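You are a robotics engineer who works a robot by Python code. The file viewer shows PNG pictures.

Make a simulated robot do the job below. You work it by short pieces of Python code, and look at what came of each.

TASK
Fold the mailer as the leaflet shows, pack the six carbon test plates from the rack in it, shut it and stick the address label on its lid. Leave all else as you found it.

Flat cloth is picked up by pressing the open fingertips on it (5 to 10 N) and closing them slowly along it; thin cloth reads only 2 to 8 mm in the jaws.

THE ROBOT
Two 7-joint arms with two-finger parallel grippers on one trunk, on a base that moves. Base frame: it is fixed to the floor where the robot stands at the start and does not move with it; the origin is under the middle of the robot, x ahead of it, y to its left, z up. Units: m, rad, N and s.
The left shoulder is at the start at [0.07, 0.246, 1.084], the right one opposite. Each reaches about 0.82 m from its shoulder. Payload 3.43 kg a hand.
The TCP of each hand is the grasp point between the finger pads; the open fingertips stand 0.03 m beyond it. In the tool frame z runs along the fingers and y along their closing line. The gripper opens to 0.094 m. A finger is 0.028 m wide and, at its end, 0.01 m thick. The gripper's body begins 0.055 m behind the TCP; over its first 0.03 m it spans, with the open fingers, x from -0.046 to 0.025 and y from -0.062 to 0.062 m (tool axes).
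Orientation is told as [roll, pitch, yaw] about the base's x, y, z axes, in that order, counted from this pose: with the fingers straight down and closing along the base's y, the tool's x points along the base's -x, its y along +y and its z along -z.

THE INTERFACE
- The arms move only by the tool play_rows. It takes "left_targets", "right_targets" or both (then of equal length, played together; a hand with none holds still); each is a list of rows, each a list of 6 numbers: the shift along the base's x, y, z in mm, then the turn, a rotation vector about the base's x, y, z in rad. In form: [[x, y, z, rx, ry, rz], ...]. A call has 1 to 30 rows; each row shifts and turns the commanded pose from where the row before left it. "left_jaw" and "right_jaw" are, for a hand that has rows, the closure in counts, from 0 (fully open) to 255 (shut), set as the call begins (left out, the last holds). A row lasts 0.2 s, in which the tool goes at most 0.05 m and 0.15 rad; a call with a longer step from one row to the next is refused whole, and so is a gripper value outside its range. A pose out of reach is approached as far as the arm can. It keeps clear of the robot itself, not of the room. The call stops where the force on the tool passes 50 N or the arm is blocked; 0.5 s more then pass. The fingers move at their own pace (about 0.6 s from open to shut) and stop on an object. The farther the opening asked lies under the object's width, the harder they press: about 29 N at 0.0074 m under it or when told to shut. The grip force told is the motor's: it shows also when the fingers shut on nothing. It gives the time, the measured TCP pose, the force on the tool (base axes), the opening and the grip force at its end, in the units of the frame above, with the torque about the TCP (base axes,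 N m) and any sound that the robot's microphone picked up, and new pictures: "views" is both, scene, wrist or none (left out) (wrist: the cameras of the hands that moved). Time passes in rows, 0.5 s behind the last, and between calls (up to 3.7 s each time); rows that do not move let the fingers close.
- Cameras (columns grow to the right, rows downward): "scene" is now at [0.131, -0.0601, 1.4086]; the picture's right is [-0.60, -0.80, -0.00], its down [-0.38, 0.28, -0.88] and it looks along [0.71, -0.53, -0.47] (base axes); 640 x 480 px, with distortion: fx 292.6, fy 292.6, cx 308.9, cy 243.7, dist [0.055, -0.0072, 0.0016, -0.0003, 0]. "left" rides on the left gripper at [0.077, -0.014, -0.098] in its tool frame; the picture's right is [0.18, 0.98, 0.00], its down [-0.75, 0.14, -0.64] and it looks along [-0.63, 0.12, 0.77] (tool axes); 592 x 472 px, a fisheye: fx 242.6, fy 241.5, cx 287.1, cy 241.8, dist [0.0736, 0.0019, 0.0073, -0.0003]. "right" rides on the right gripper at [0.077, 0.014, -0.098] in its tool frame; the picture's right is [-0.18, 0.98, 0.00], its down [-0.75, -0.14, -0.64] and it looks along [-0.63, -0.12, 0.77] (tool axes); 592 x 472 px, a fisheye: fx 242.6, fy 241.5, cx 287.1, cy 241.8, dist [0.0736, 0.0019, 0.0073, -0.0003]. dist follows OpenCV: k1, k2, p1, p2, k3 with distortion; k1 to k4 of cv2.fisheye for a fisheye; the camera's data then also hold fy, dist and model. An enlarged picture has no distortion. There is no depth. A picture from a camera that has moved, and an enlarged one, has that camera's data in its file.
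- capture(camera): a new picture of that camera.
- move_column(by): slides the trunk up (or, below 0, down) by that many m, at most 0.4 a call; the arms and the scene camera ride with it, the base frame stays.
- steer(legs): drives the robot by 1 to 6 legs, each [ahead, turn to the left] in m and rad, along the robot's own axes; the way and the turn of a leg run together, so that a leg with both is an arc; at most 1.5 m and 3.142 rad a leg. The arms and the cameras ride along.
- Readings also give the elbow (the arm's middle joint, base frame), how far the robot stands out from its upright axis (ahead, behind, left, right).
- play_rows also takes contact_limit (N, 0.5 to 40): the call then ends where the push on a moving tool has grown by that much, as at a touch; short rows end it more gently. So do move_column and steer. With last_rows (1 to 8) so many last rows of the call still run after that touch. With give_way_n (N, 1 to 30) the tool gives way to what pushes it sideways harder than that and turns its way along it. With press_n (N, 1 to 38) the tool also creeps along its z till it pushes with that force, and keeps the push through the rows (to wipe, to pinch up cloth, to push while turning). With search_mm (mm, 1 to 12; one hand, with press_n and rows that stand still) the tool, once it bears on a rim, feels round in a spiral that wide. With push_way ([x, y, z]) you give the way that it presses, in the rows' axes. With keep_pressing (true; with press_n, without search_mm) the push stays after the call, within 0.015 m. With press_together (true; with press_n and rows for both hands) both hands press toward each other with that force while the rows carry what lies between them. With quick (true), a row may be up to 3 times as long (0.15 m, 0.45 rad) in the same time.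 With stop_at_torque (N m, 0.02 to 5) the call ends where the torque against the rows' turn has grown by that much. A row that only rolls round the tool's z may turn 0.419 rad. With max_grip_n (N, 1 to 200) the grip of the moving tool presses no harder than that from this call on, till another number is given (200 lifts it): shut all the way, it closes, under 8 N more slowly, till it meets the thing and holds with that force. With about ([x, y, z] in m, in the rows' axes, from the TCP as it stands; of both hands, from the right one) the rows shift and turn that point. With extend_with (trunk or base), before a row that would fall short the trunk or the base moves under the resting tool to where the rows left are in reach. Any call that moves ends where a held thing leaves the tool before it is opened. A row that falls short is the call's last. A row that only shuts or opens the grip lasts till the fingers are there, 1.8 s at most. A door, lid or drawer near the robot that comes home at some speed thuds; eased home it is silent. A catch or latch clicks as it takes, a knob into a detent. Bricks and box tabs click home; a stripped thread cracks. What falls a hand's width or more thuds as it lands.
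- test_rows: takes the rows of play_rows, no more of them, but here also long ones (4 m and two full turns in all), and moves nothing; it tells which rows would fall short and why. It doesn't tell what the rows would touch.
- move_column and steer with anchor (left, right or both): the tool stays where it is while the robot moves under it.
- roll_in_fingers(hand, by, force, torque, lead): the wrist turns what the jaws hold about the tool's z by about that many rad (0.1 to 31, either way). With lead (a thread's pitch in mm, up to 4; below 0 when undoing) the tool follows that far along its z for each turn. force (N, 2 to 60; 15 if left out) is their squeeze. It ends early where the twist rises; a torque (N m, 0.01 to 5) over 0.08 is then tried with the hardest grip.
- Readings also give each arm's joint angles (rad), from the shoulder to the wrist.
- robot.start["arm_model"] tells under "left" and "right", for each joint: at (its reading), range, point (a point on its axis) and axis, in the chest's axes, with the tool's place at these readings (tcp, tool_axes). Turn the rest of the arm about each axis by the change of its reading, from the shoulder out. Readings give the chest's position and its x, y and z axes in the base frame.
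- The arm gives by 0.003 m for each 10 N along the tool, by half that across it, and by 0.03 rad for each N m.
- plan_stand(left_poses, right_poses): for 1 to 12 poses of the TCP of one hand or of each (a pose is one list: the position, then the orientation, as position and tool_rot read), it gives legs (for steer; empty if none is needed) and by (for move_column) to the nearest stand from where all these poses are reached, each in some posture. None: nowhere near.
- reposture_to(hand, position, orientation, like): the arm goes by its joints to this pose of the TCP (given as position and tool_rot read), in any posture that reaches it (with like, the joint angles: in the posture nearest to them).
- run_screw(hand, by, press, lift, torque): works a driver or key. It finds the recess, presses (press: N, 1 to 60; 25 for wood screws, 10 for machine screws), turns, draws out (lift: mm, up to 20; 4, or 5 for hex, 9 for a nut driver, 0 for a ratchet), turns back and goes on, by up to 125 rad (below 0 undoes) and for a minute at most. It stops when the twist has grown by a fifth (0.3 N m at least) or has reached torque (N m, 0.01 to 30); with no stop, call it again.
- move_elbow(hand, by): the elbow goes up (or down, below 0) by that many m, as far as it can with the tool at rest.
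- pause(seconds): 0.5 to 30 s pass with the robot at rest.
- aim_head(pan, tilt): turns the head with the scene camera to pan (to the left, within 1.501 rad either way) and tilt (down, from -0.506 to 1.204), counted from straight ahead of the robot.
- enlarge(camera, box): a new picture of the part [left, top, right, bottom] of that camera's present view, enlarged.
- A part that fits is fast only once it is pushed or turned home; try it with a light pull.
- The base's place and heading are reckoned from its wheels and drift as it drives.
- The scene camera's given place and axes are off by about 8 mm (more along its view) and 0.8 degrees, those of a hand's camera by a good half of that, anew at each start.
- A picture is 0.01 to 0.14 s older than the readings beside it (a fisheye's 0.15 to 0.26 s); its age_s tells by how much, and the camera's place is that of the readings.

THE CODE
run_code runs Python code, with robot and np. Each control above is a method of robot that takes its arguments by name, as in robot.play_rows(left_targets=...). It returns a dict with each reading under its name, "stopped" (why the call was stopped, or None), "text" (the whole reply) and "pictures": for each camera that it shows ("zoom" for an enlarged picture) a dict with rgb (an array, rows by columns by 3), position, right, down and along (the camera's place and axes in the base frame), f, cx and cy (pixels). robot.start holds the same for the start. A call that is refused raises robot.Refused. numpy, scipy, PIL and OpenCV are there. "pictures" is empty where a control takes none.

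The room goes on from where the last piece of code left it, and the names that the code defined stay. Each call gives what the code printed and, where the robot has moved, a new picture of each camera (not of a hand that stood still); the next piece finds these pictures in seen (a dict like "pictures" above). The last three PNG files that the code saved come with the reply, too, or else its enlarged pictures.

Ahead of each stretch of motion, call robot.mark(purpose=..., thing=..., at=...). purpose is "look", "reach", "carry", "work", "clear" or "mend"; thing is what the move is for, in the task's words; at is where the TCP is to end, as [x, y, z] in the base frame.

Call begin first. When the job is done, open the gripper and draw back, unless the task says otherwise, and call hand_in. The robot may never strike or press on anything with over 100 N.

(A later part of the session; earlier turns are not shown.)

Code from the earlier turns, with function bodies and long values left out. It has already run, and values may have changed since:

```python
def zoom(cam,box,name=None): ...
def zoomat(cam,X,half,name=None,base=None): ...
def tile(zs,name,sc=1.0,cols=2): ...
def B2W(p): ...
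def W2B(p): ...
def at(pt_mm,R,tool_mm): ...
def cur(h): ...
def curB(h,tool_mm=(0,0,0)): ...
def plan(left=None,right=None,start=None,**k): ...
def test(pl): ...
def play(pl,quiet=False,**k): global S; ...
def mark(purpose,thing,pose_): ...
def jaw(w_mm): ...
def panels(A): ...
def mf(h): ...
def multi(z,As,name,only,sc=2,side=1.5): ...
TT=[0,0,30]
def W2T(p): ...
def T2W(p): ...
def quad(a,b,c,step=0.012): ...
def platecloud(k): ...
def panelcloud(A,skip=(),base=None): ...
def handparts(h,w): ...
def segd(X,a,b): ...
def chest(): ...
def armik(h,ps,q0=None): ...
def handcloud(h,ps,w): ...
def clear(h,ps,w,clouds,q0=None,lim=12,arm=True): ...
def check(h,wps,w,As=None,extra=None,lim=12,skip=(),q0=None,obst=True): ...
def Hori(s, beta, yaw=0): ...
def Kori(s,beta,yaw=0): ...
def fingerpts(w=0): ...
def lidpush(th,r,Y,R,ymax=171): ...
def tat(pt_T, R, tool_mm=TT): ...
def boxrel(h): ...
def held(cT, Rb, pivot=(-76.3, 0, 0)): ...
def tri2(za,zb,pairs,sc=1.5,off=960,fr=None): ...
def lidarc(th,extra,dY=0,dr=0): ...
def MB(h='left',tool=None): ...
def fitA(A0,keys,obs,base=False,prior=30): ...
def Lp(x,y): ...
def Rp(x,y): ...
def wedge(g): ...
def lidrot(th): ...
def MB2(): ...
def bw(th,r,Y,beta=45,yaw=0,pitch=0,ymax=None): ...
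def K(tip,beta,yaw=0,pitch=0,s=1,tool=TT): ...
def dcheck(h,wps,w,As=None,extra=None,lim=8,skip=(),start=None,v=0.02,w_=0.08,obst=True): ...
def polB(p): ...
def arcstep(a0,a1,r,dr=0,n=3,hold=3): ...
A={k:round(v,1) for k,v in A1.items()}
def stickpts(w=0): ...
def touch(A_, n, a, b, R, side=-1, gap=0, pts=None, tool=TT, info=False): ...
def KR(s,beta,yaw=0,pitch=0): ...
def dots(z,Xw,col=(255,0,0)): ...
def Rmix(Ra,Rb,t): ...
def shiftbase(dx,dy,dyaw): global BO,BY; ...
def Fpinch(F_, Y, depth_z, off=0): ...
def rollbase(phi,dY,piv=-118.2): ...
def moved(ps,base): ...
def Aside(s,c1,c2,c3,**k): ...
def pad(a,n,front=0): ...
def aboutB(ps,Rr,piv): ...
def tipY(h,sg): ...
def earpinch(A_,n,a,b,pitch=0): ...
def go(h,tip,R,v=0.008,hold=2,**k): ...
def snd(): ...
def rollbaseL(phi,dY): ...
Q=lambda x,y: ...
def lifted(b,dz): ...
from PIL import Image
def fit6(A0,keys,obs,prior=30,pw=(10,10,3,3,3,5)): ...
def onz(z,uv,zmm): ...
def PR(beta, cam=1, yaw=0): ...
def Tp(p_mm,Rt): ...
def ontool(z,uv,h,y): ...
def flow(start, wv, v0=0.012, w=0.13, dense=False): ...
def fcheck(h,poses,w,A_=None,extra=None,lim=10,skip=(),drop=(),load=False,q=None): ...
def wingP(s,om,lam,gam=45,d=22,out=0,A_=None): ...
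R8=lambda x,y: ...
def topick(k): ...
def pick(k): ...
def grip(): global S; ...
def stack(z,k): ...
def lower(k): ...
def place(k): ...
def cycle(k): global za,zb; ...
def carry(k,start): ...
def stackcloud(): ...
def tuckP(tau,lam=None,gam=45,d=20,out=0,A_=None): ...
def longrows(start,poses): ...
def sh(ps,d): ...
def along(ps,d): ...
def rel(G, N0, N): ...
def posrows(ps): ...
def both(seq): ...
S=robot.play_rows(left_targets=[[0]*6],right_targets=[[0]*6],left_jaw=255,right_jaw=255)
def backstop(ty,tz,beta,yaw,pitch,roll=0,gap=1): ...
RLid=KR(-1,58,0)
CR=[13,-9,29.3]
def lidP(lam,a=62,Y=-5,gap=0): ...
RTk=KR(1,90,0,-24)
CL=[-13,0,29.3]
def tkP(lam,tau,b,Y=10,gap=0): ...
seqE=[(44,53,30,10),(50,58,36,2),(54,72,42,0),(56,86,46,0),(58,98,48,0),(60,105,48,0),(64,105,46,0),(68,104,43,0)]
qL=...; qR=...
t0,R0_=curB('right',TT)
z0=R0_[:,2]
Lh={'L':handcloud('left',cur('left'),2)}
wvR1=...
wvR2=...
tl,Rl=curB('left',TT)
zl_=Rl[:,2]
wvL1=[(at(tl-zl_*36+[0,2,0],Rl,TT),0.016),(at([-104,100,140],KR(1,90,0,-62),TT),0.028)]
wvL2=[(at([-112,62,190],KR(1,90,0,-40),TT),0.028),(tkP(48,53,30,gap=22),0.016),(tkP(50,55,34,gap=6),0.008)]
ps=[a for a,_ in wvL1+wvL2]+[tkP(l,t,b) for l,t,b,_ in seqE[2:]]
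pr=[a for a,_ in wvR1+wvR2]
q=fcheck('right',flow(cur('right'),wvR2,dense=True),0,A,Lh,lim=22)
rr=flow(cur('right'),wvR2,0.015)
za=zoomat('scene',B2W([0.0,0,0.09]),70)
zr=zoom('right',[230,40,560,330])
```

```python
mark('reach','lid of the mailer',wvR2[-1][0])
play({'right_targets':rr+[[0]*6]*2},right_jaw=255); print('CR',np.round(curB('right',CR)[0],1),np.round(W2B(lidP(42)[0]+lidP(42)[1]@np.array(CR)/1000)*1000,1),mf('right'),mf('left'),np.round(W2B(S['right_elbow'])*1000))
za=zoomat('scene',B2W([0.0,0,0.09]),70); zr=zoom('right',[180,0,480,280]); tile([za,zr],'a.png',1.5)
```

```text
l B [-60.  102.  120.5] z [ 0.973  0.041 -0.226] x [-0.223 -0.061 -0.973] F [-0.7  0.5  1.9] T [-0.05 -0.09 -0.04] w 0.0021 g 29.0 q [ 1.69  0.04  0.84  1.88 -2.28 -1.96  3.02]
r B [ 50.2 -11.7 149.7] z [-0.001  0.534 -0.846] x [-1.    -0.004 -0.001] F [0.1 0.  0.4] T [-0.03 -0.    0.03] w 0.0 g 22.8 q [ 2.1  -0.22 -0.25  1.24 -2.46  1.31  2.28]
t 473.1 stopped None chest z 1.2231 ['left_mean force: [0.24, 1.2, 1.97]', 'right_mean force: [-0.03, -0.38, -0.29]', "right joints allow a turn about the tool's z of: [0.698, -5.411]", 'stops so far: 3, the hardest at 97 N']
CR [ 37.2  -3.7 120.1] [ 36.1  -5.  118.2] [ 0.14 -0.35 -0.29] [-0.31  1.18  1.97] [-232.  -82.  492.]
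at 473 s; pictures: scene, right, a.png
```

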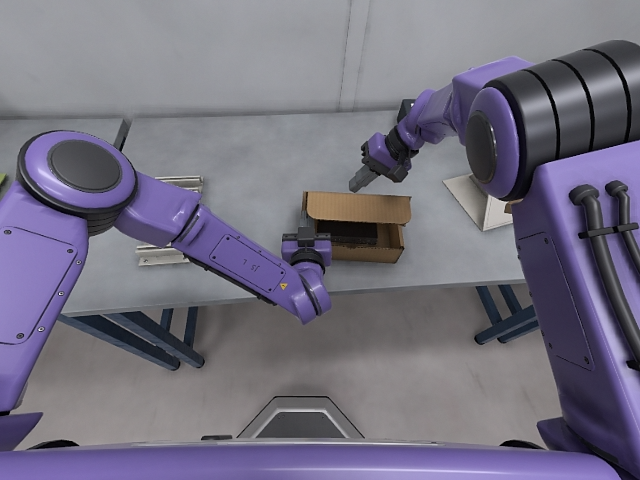

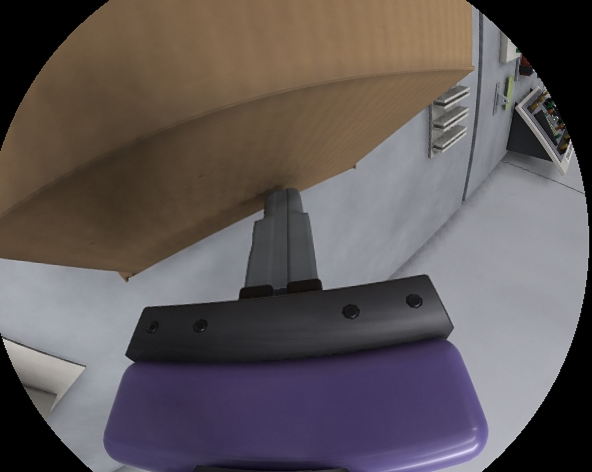

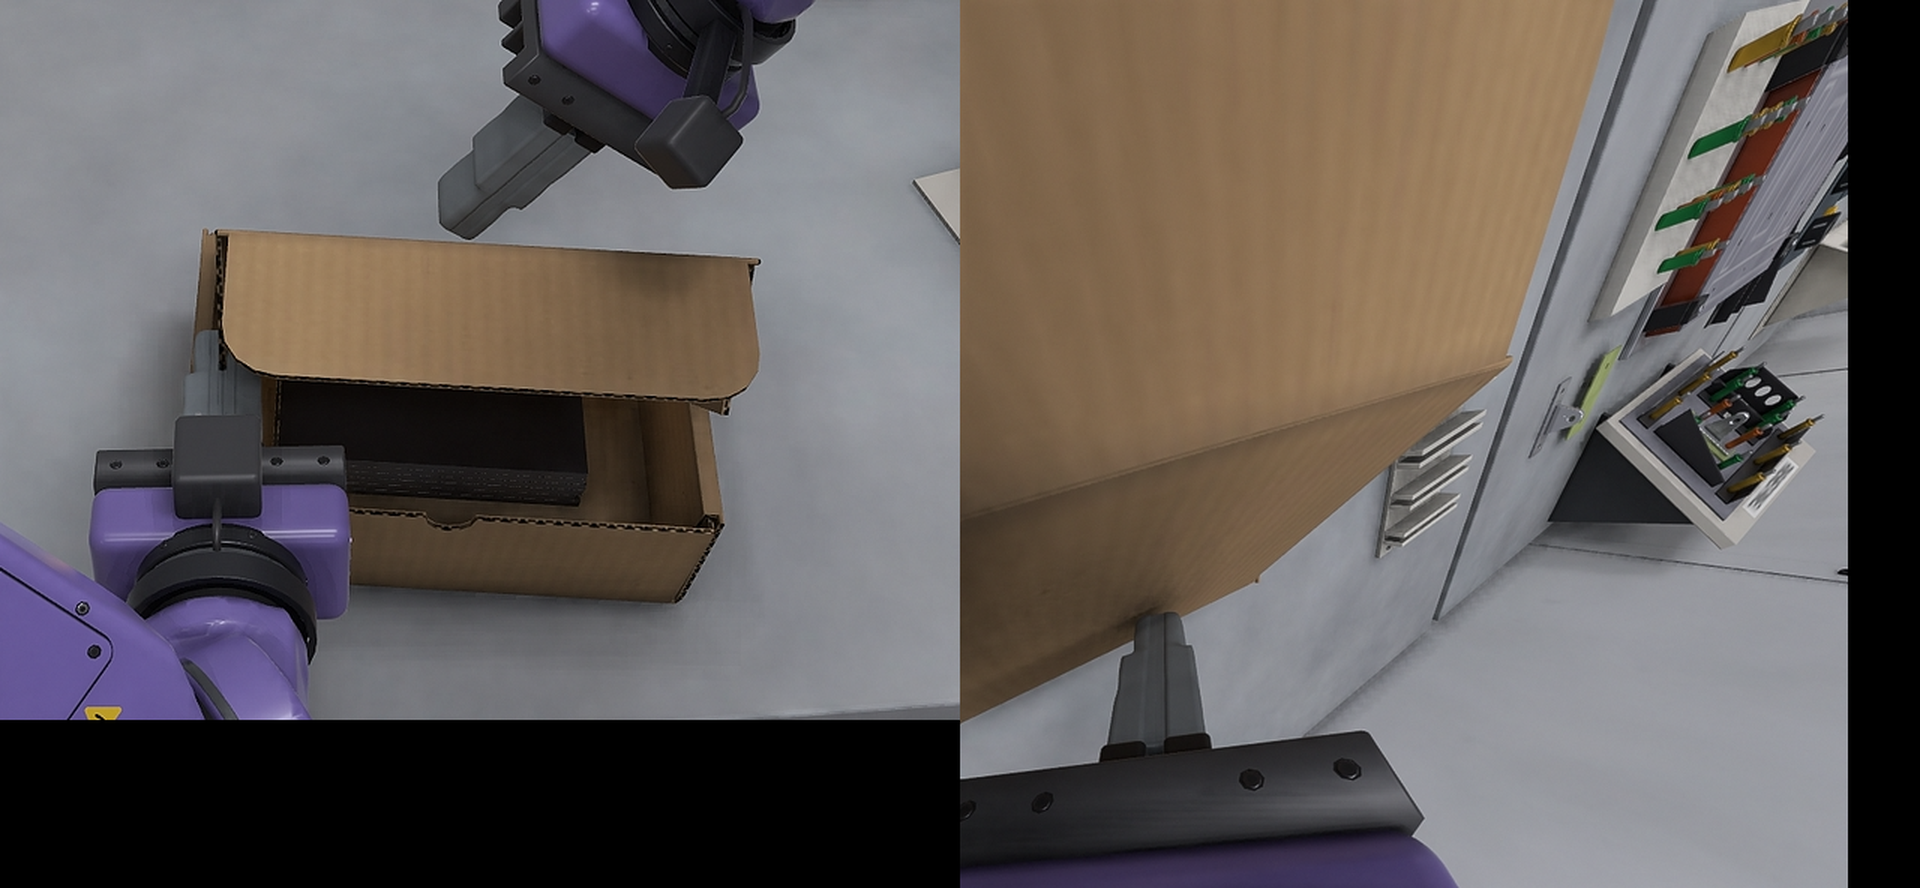

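```python
tl,Rl=curB('left',TT); zl_=Rl[:,2]
wvL1=[(at(tl-zl_*36+[0,2,0],Rl,TT),0.018),(at([-108,100,142],KR(1,90,0,-62),TT),0.028)]
wvL2=[(at([-110,62,196],KR(1,90,0,-40),TT),0.026),(tkP(43,53,31,gap=17),0.010)]
q=fcheck('left',flow(cur('left'),wvL1,dense=True),22,dict(A,lid=43),None,lim=22)
fcheck('left',flow(wvL1[-1][0],wvL2,dense=True),0,dict(A,lid=43),{'R':handcloud('right',lidP(43),0)},lim=25,q=q)
a=[[0]*6]+flow(cur('left'),wvL1,0.008); b=plan(right=[lidP(42.5)],n=2)['right_targets']
print(robot.test_rows(left_targets=a+flow(wvL1[-1][0],wvL2,0.015))['text'])
mark('clear','left lid wing of the mailer',wvL1[-1][0])
play({'left_targets':a,'right_targets':pad(b,len(a))},quiet=True,left_jaw=jaw(22))
mark('reach','tuck flap of the mailer',wvL2[-1][0])
play({'left_targets':flow(cur('left'),wvL2,0.015)+[[0]*6]*2},left_jaw=255); print(mf('right'),np.round(curB('right',CR)[0],1),np.round(curB('left',CL)[0],1))
za=zoomat('scene',B2W([0.0,0,0.09]),70); zl=zoom('left',[130,0,480,300]); zr=zoom('right',[100,60,490,330]); tile([za,zl],'a.png',1.5)
multi(za,[dict(A,lid=42.5)],'b.png',['tuck','lid','B','base','F'],side=0)
```

```text
left 7 pts noik 0 q_end [ 1.66  0.25  1.11  2.19 -2.07 -2.04  2.78] fing+/wl:6@0 tip+/wl:6@0 tip-/wl:13@1 fing-/wl:15@0 body/tuck:19@0 sbox/tuck:19@0 tip-/tuck:22@6
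left 12 pts noik 0 q_end [ 1.66  0.06  1.54  1.58 -1.33 -1.83  2.07] tip-/tuck:9@11 tip+/tuck:9@11
every row is in reach
l B [-80.8  10.5 214.8] z [ 0.404  0.004 -0.915] x [-0.915 -0.003 -0.404] F [-1.1  0.   0.4] T [0.02 0.03 0.01] w 0.0002 g 22.6 q [ 1.58  0.05  1.6   1.57 -1.37 -1.89  2.08]
r B [ 48.9 -13.  147.4] z [ 0.006  0.527 -0.85 ] x [-1.     0.005 -0.004] F [1.8 2.3 4.3] T [ 0.05 -0.01 -0.02] w 0.0 g 22.9 q [ 2.1  -0.21 -0.23  1.25 -2.46  1.26  2.3 ]
t 477.4 stopped None chest z 1.2293 ['left_mean force: [-0.11, -0.68, 0.24]', 'right_mean force: [2.58, 0.64, 3.13]', "left joints allow a turn about the tool's z of: [5.061, -1.222]", 'stops so far: 3, the hardest at 97 N']
[2.04 1.71 3.13] [ 36.1  -5.1 117.7] [-57.1  10.7 193.3]
at 477 s; pictures: scene, left, a.png, b.png
```

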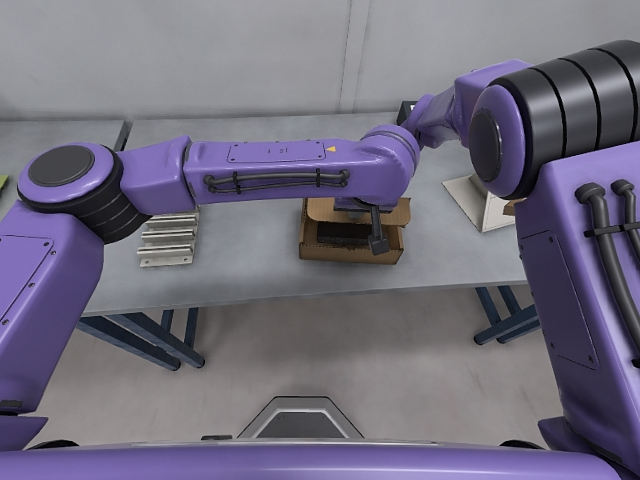

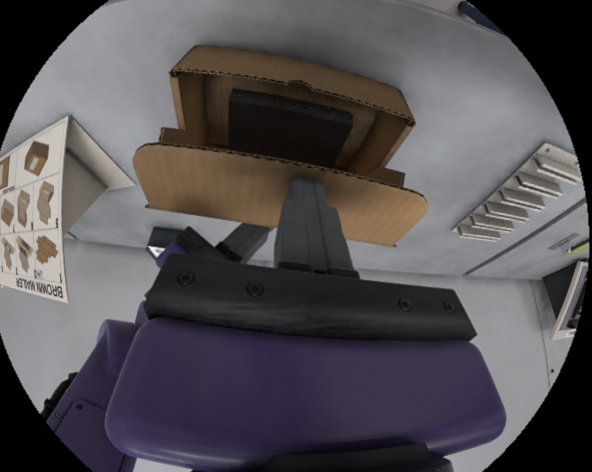

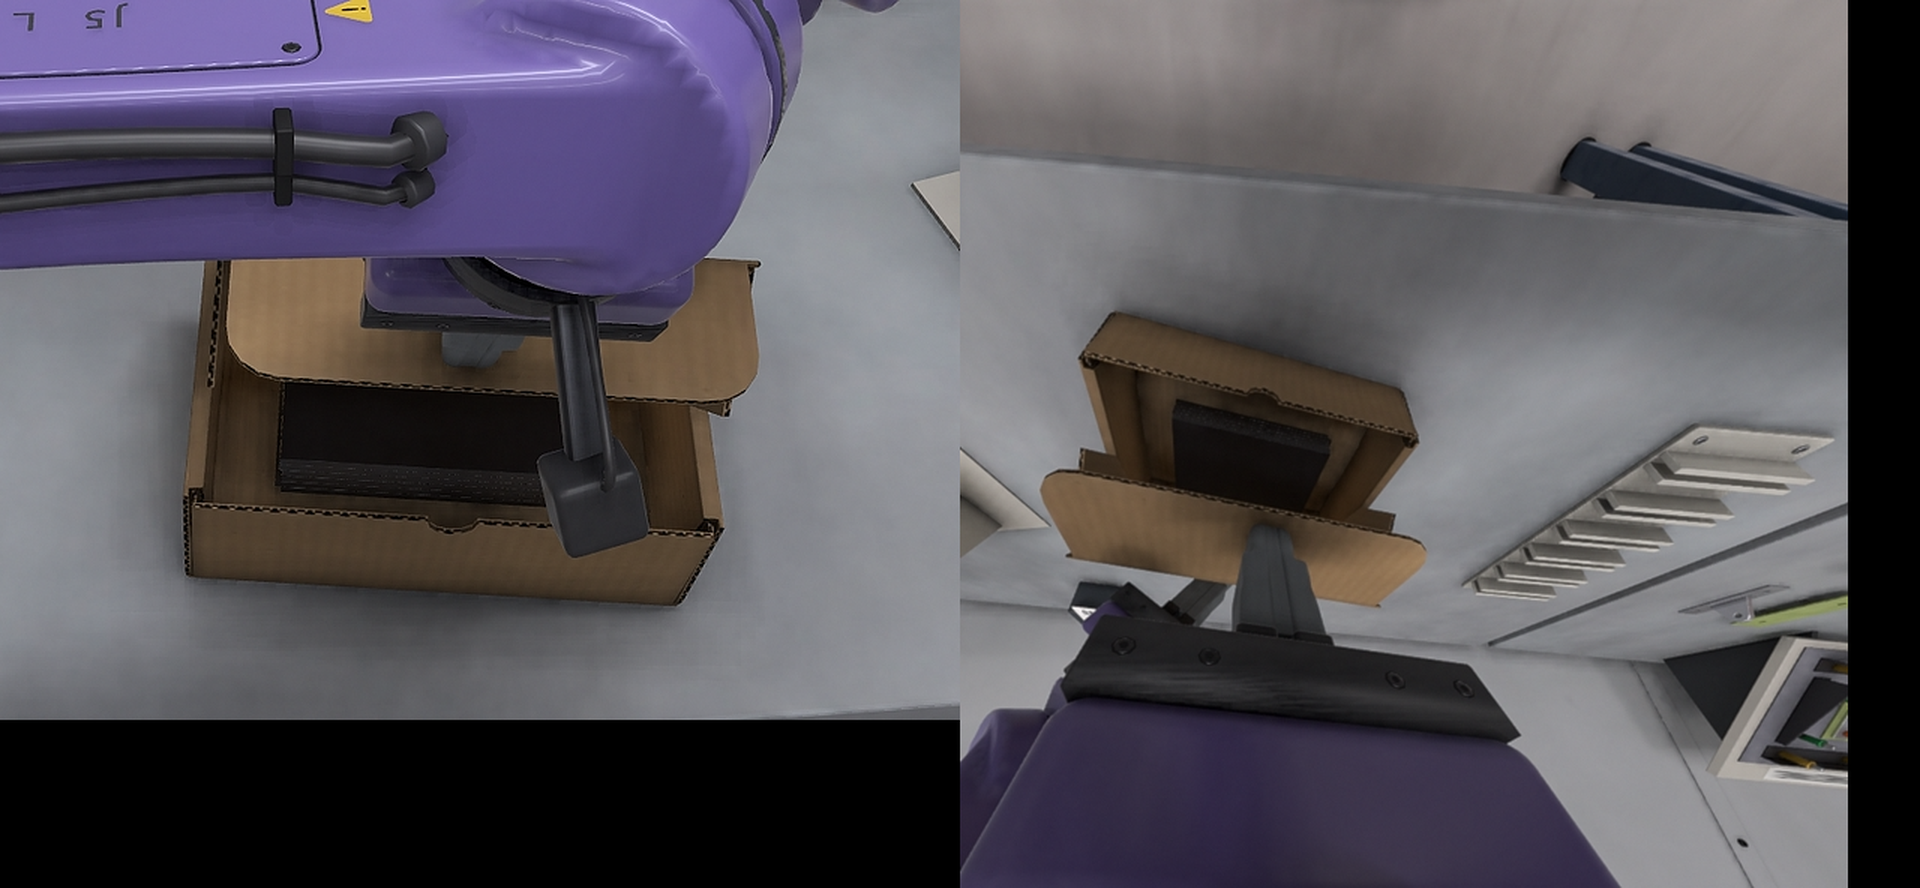

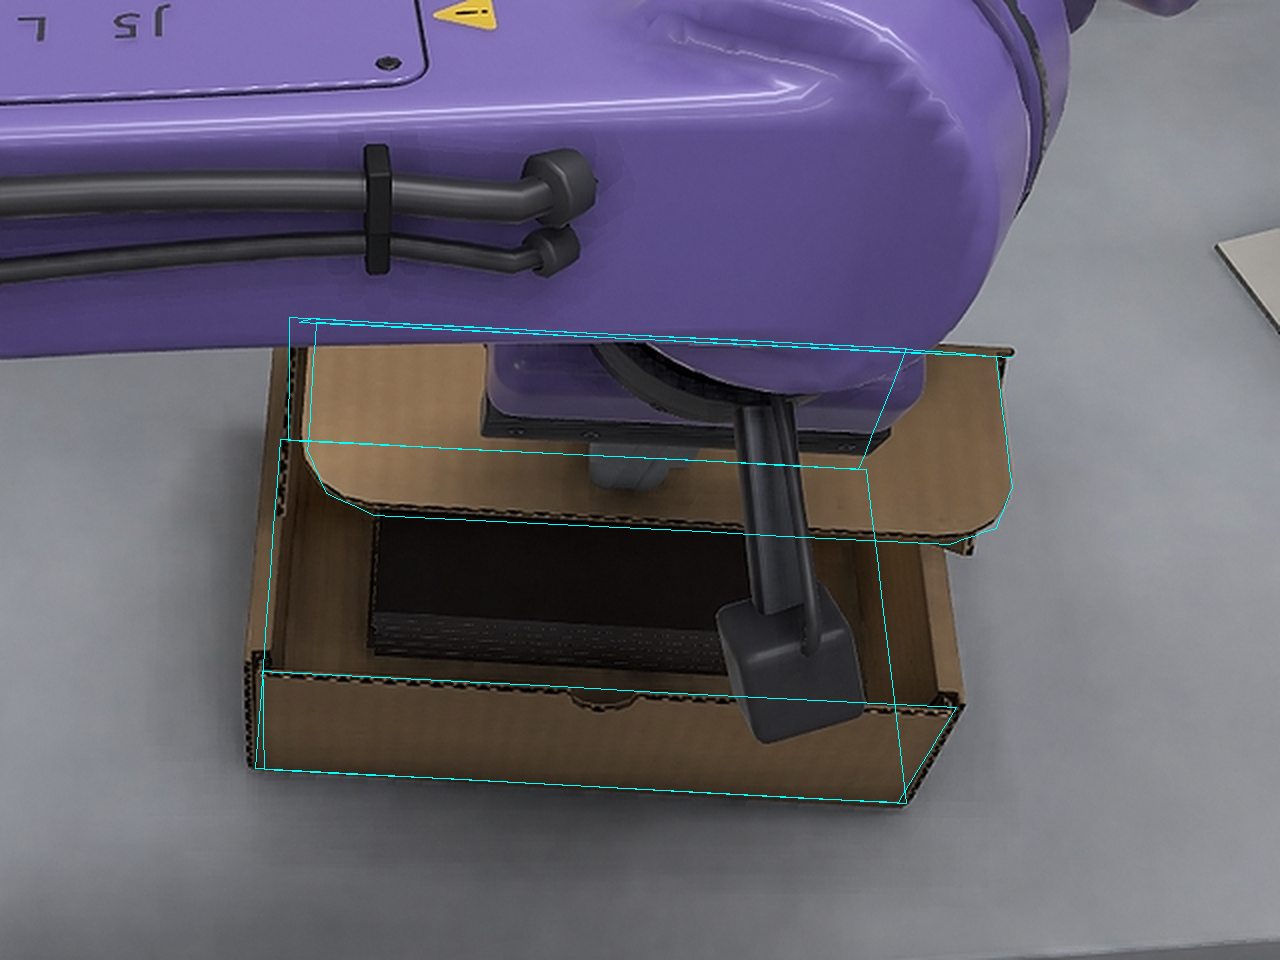

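```python
from scipy.interpolate import PchipInterpolator as PI
key=np.array([(42.5,53,31,17),(46,54,32,7),(50,60,36,2.5),(54,73,42,0),(56.5,87,46,0),(58.5,99,48,0),(60.5,107,48,0)],float)
pts=np.array([tkP(l,t,b,gap=g_)[0] for l,t,b,g_ in key]); s_=np.r_[0,np.cumsum(np.linalg.norm(np.diff(pts,axis=0),axis=1))]; print(s_)
wt=np.r_[0.6,np.ones(8)*1.15,np.ones(4)*0.8,0.6,0.4]; u=np.r_[0,np.cumsum(wt)]/wt.sum()*s_[-1]; kk=PI(s_,key)(u)
pl={'left_targets':posrows([cur('left')]+[tkP(l,t,b,gap=g_) for l,t,b,g_ in kk[1:]])+[[0]*6]*2,'right_targets':posrows([lidP(l) for l,t,b,g_ in kk])+[[0]*6]*2}; test(pl)
mark('work','tuck flap of the mailer',tkP(*key[-1,:3]))
play(pl); print('R',mf('right'),np.round(curB('right',CR)[0],1),'L',mf('left'),np.round(curB('left',CL)[0],1))
za=zoomat('scene',B2W([-0.02,0,0.07]),62); zl=zoom('left',[170,40,430,280]); tile([za,zl],'a.png',1.5)
multi(za,[dict(A,lid=60,tuck=105)],'b.png',['tuck','lid','base','F'],side=0)
```

```text
[0.     0.0202 0.0414 0.0658 0.0832 0.0967 0.1057]
TEST 17 rows: every row is in reach
l B [-89.4   9.1 122. ] z [ 0.406 -0.008 -0.914] x [-0.914  0.001 -0.406] F [-2.9 -0.5  2.8] T [ 0.   -0.01 -0.02] w 0.0002 g 22.7 q [ 1.42  0.06  1.48  1.57 -1.62 -1.72  2.06]
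r B [ 36.1 -15.6 131.6] z [ 0.007  0.526 -0.85 ] x [-1.     0.006 -0.004] F [ 0.8 -0.3 -1.4] T [ 0.01  0.02 -0.01] w 0.0 g 22.8 q [ 2.09 -0.21 -0.22  1.31 -2.42  1.21  2.26]
t 480.8 stopped None chest z 1.2327 ['left_mean force: [-2.91, 1.19, 2.48]', 'right_mean force: [0.15, -0.17, -0.18]', "left joints allow a turn about the tool's z of: [5.061, -0.873]", "right joints allow a turn about the tool's z of: [0.873, -5.411]", 'stops so far: 3, the hardest at 97 N']
R [ 0.21 -0.09 -0.18] [ 23.2  -7.8 101.9] L [-3.14 -0.21  2.48] [-65.7   8.9 100.5]
at 481 s; pictures: scene, right, left, a.png, b.png
```

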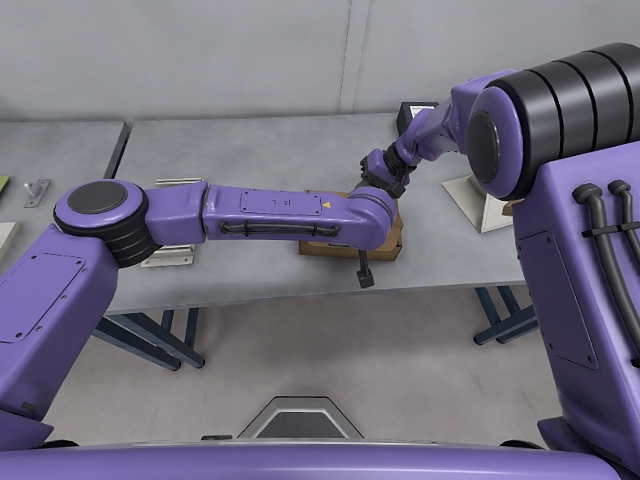

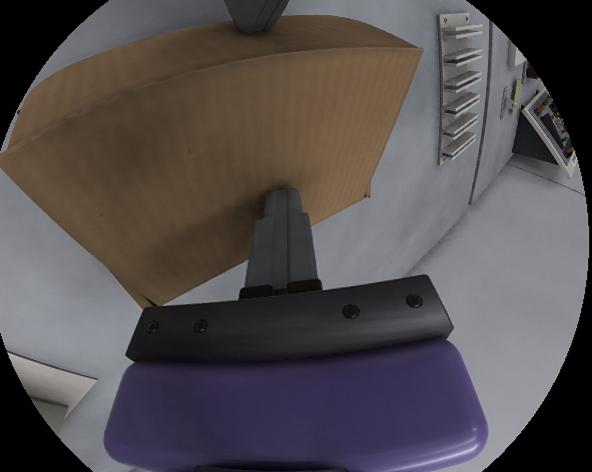

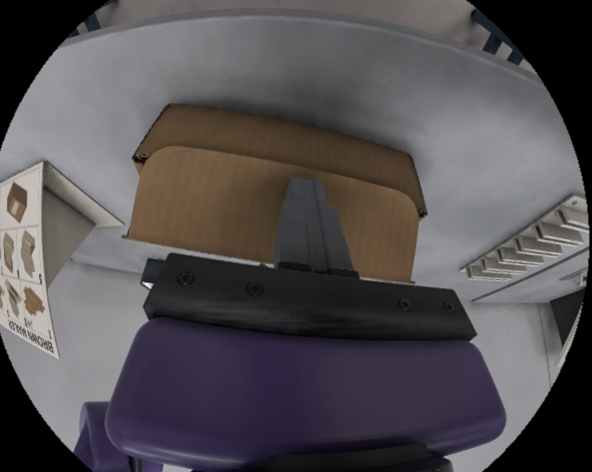

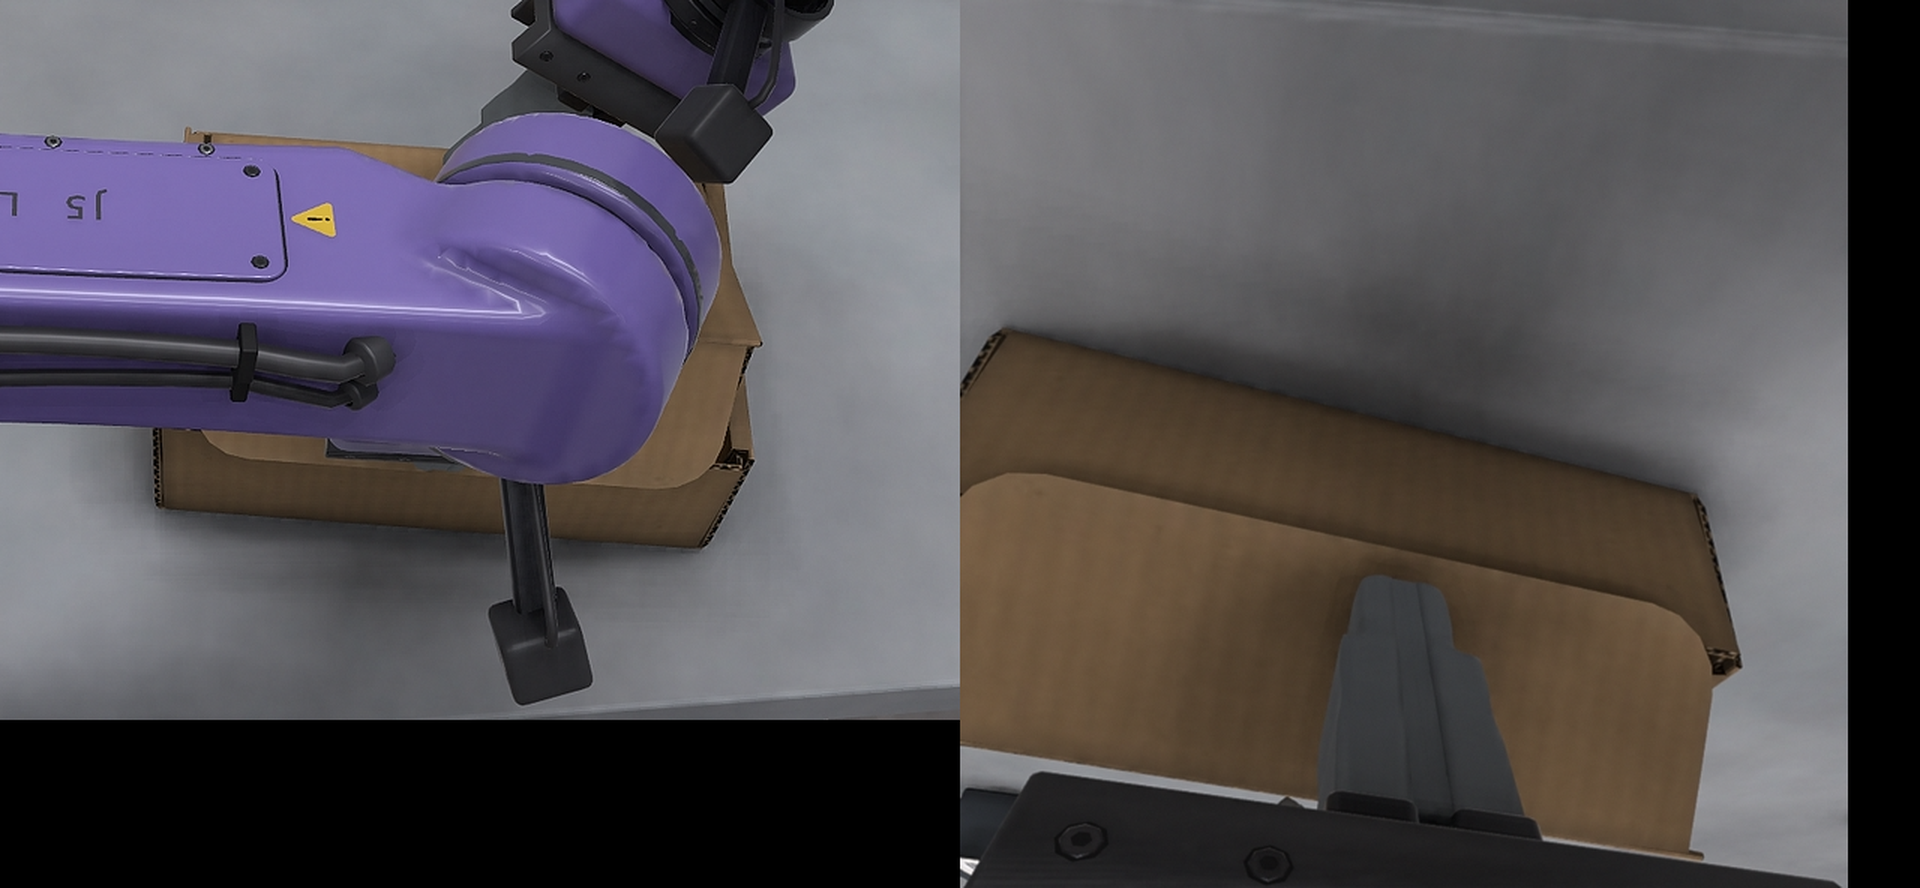

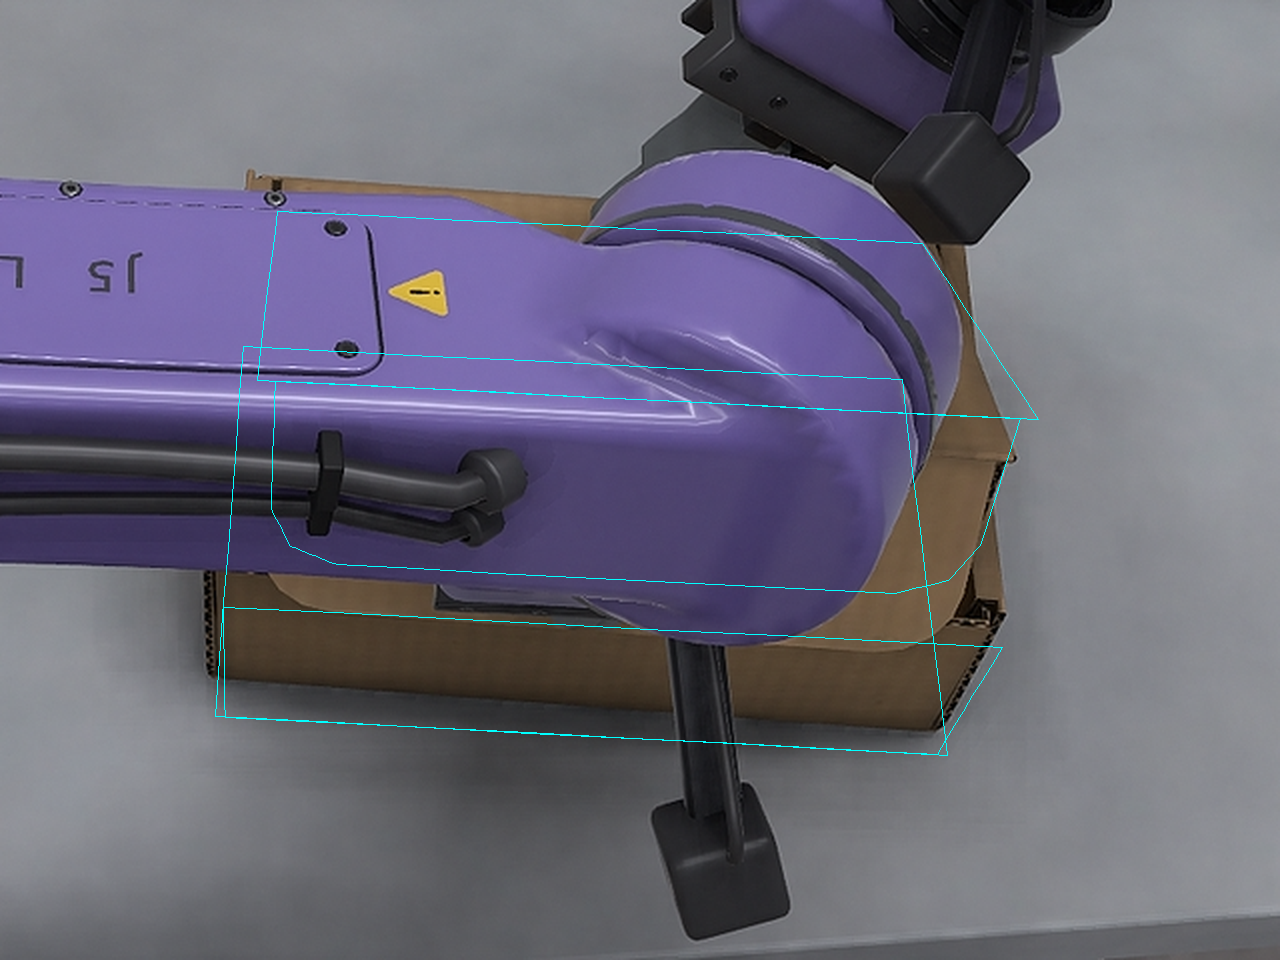

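```python
zr=zoom('right',[0,0,440,330]); Image.fromarray(zr['rgb']).resize((1184,1184),Image.LANCZOS).save('c.png')
obs=[(za,Lp(761,344),'lid',(149,-107,0)),(za,Lp(158,507),'ol',(-77.3,0,0)),(za,Lp(704,547),'or',(-77.3,0,0)),(za,Lp(752,461),'or',(-77.3,-72.8,0)),(za,Lp(187,129),'ol',(77.3,72.8,0)),(za,Lp(672,488),'tuck',(66.3,-82,0)),(za,Lp(245,458),'tuck',(66.3,82,0)),
(zl,Rp(1004,329),'or',(-77.3,0,0)),(zl,Rp(1699,494),'ol',(-77.3,0,0)),(zl,Rp(1739,664),'ol',(-77.3,72.8,0)),(zl,Rp(1702,856),'lid',(149,107,0)),(zl,Rp(1040,475),'tuck',(66.3,-82,0)),(zl,Rp(1655,602),'tuck',(66.3,82,0))]
A1,x=fitA(dict(A,lid=66,tuck=88),['lid','tuck'],obs,base=True)
Pn=panels(A1); print('tuck tip',(Pn['tuck'][0]@[66.3,0,0,1])[:3],'crease',Pn['tuck'][0][:3,3])
```

```text
{'lid': 68.0, 'tuck': 85.1, 'dx': 11.8, 'dy': 0.2, 'dyaw': -1.2} res mm [0.7 1.3 0.6 0.7 0.8 4.5 0.5 2.4 0.3 0.7 1.2 1.6 0.7]
tuck tip [-91.7764   0.      68.154 ] crease [-61.6105   0.     127.1938]
at 481 s; pictures: c.png
```

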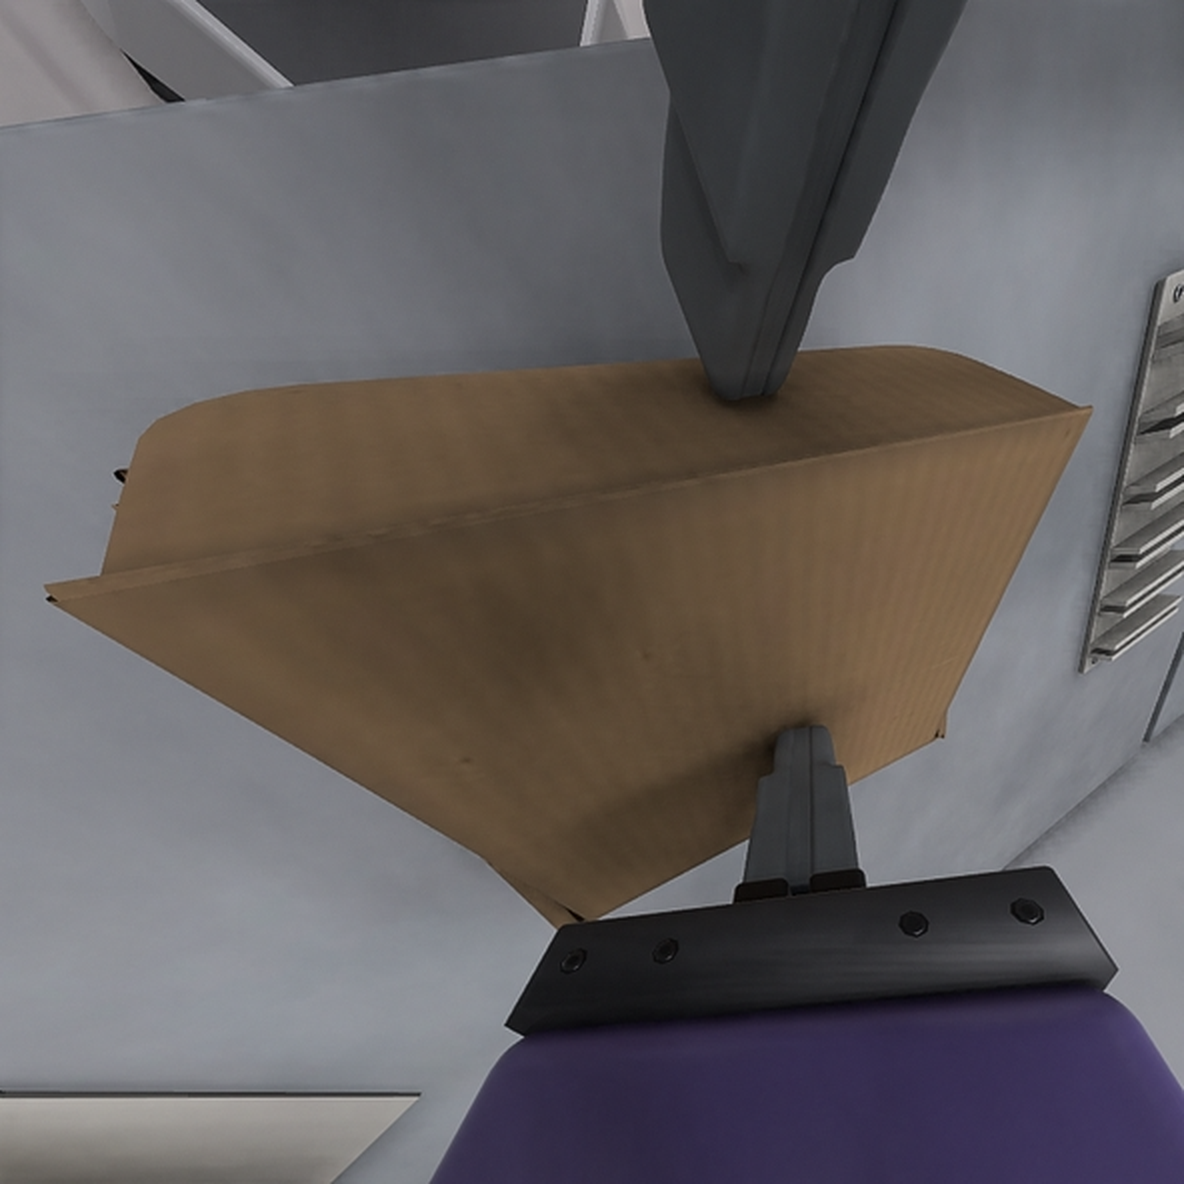

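```python
shiftbase(*x[-3:]); A.update(lid=68,tuck=85)
t0,R0_=curB('right',TT); print(t0, curB('left',CL)[0])
wv=[(at([62,2,110],RLid,TT),0.022),(at([99,12,88],RLid,TT),0.016),(at([99,15,56],RLid,TT),0.008),(at([92.2,15,50],RLid,TT),0.003)]
fcheck('right',flow(cur('right'),wv,dense=True),0,A,{'L':handcloud('left',cur('left'),0)},lim=25)
check('right',[wv[-1][0]],0,dict(A,lid=55),lim=25)
pl={'right_targets':flow(cur('right'),wv,0.008)+[[0]*6]*2}; test(pl)
```

```text
[ 24.462    0.5353 106.0874] [-77.6398   7.0946 100.5004]
right 10 pts noik 0 q_end [ 1.67 -0.14 -0.3   0.66 -2.53  1.34  2.46] fing-/lid:1@9 fing+/lid:1@9 fing-/B:1@9 fing+/B:1@9 tip-/B:2@9 tip+/B:2@9 tip-/lid:3@0 tip+/lid:3@9 body/lid:18@9 body/B:23@9
0 ok [ 1.67 -0.15 -0.31  0.66 -2.52  1.34  2.45] fing+/B:1 fing+/lid:1 fing-/B:1 fing-/lid:1 tip+/B:2 tip-/B:2 tip+/lid:3 tip-/lid:7 body/lid:13
TEST 12 rows: every row is in reach
at 481 s; pictures: scene
```

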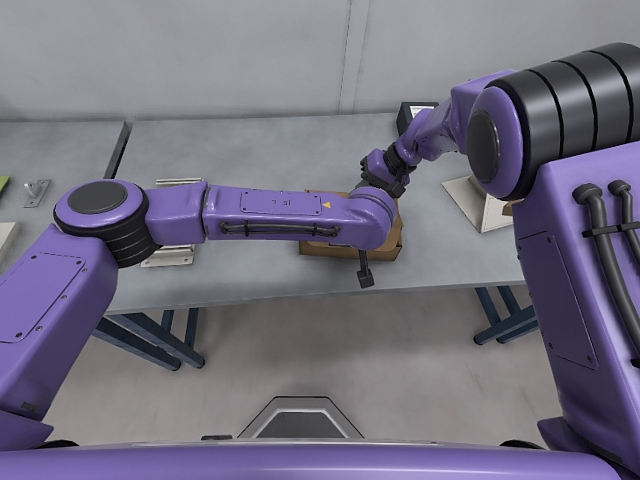

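```python
mark('mend','back wall of the mailer',wv[-1][0])
play(pl); print('R',mf('right'),np.round(curB('right',TT)[0],1),'L',mf('left'),np.round(curB('left',CL)[0],1))
za=zoomat('scene',B2W([-0.02,0,0.07]),62); zr=zoom('right',[170,40,430,280]); tile([za,zr],'a.png',1.5)
multi(za,[A],'b.png',['tuck','lid','base','F'],side=0)
```

```text
l B [-101.2    6.9  121.6] z [ 0.404 -0.001 -0.915] x [-0.915 -0.018 -0.404] F [-3.  -0.7  2.4] T [-0.01  0.   -0.03] w 0.0002 g 22.8 q [ 1.42  0.06  1.48  1.57 -1.62 -1.72  2.06]
r B [91.2  0.9 76.5] z [ 0.     0.532 -0.847] x [-1.    -0.002 -0.002] F [3.3 0.5 1.1] T [-0.03  0.03  0.  ] w 0.0 g 22.6 q [ 1.67 -0.16 -0.34  0.66 -2.49  1.35  2.45]
t 483.3 stopped None chest z 1.2328 ['left_mean force: [-3.39, 0.75, 2.01]', 'right_mean force: [2.15, -0.67, 0.53]', "right joints allow a turn about the tool's z of: [0.524, -5.585]", 'stops so far: 3, the hardest at 97 N']
R [2.22 0.39 0.53] [91.2 16.8 51.1] L [-3.36 -0.88  2.01] [-77.5   7.1 100.1]
at 483 s; pictures: scene, right, a.png, b.png
```

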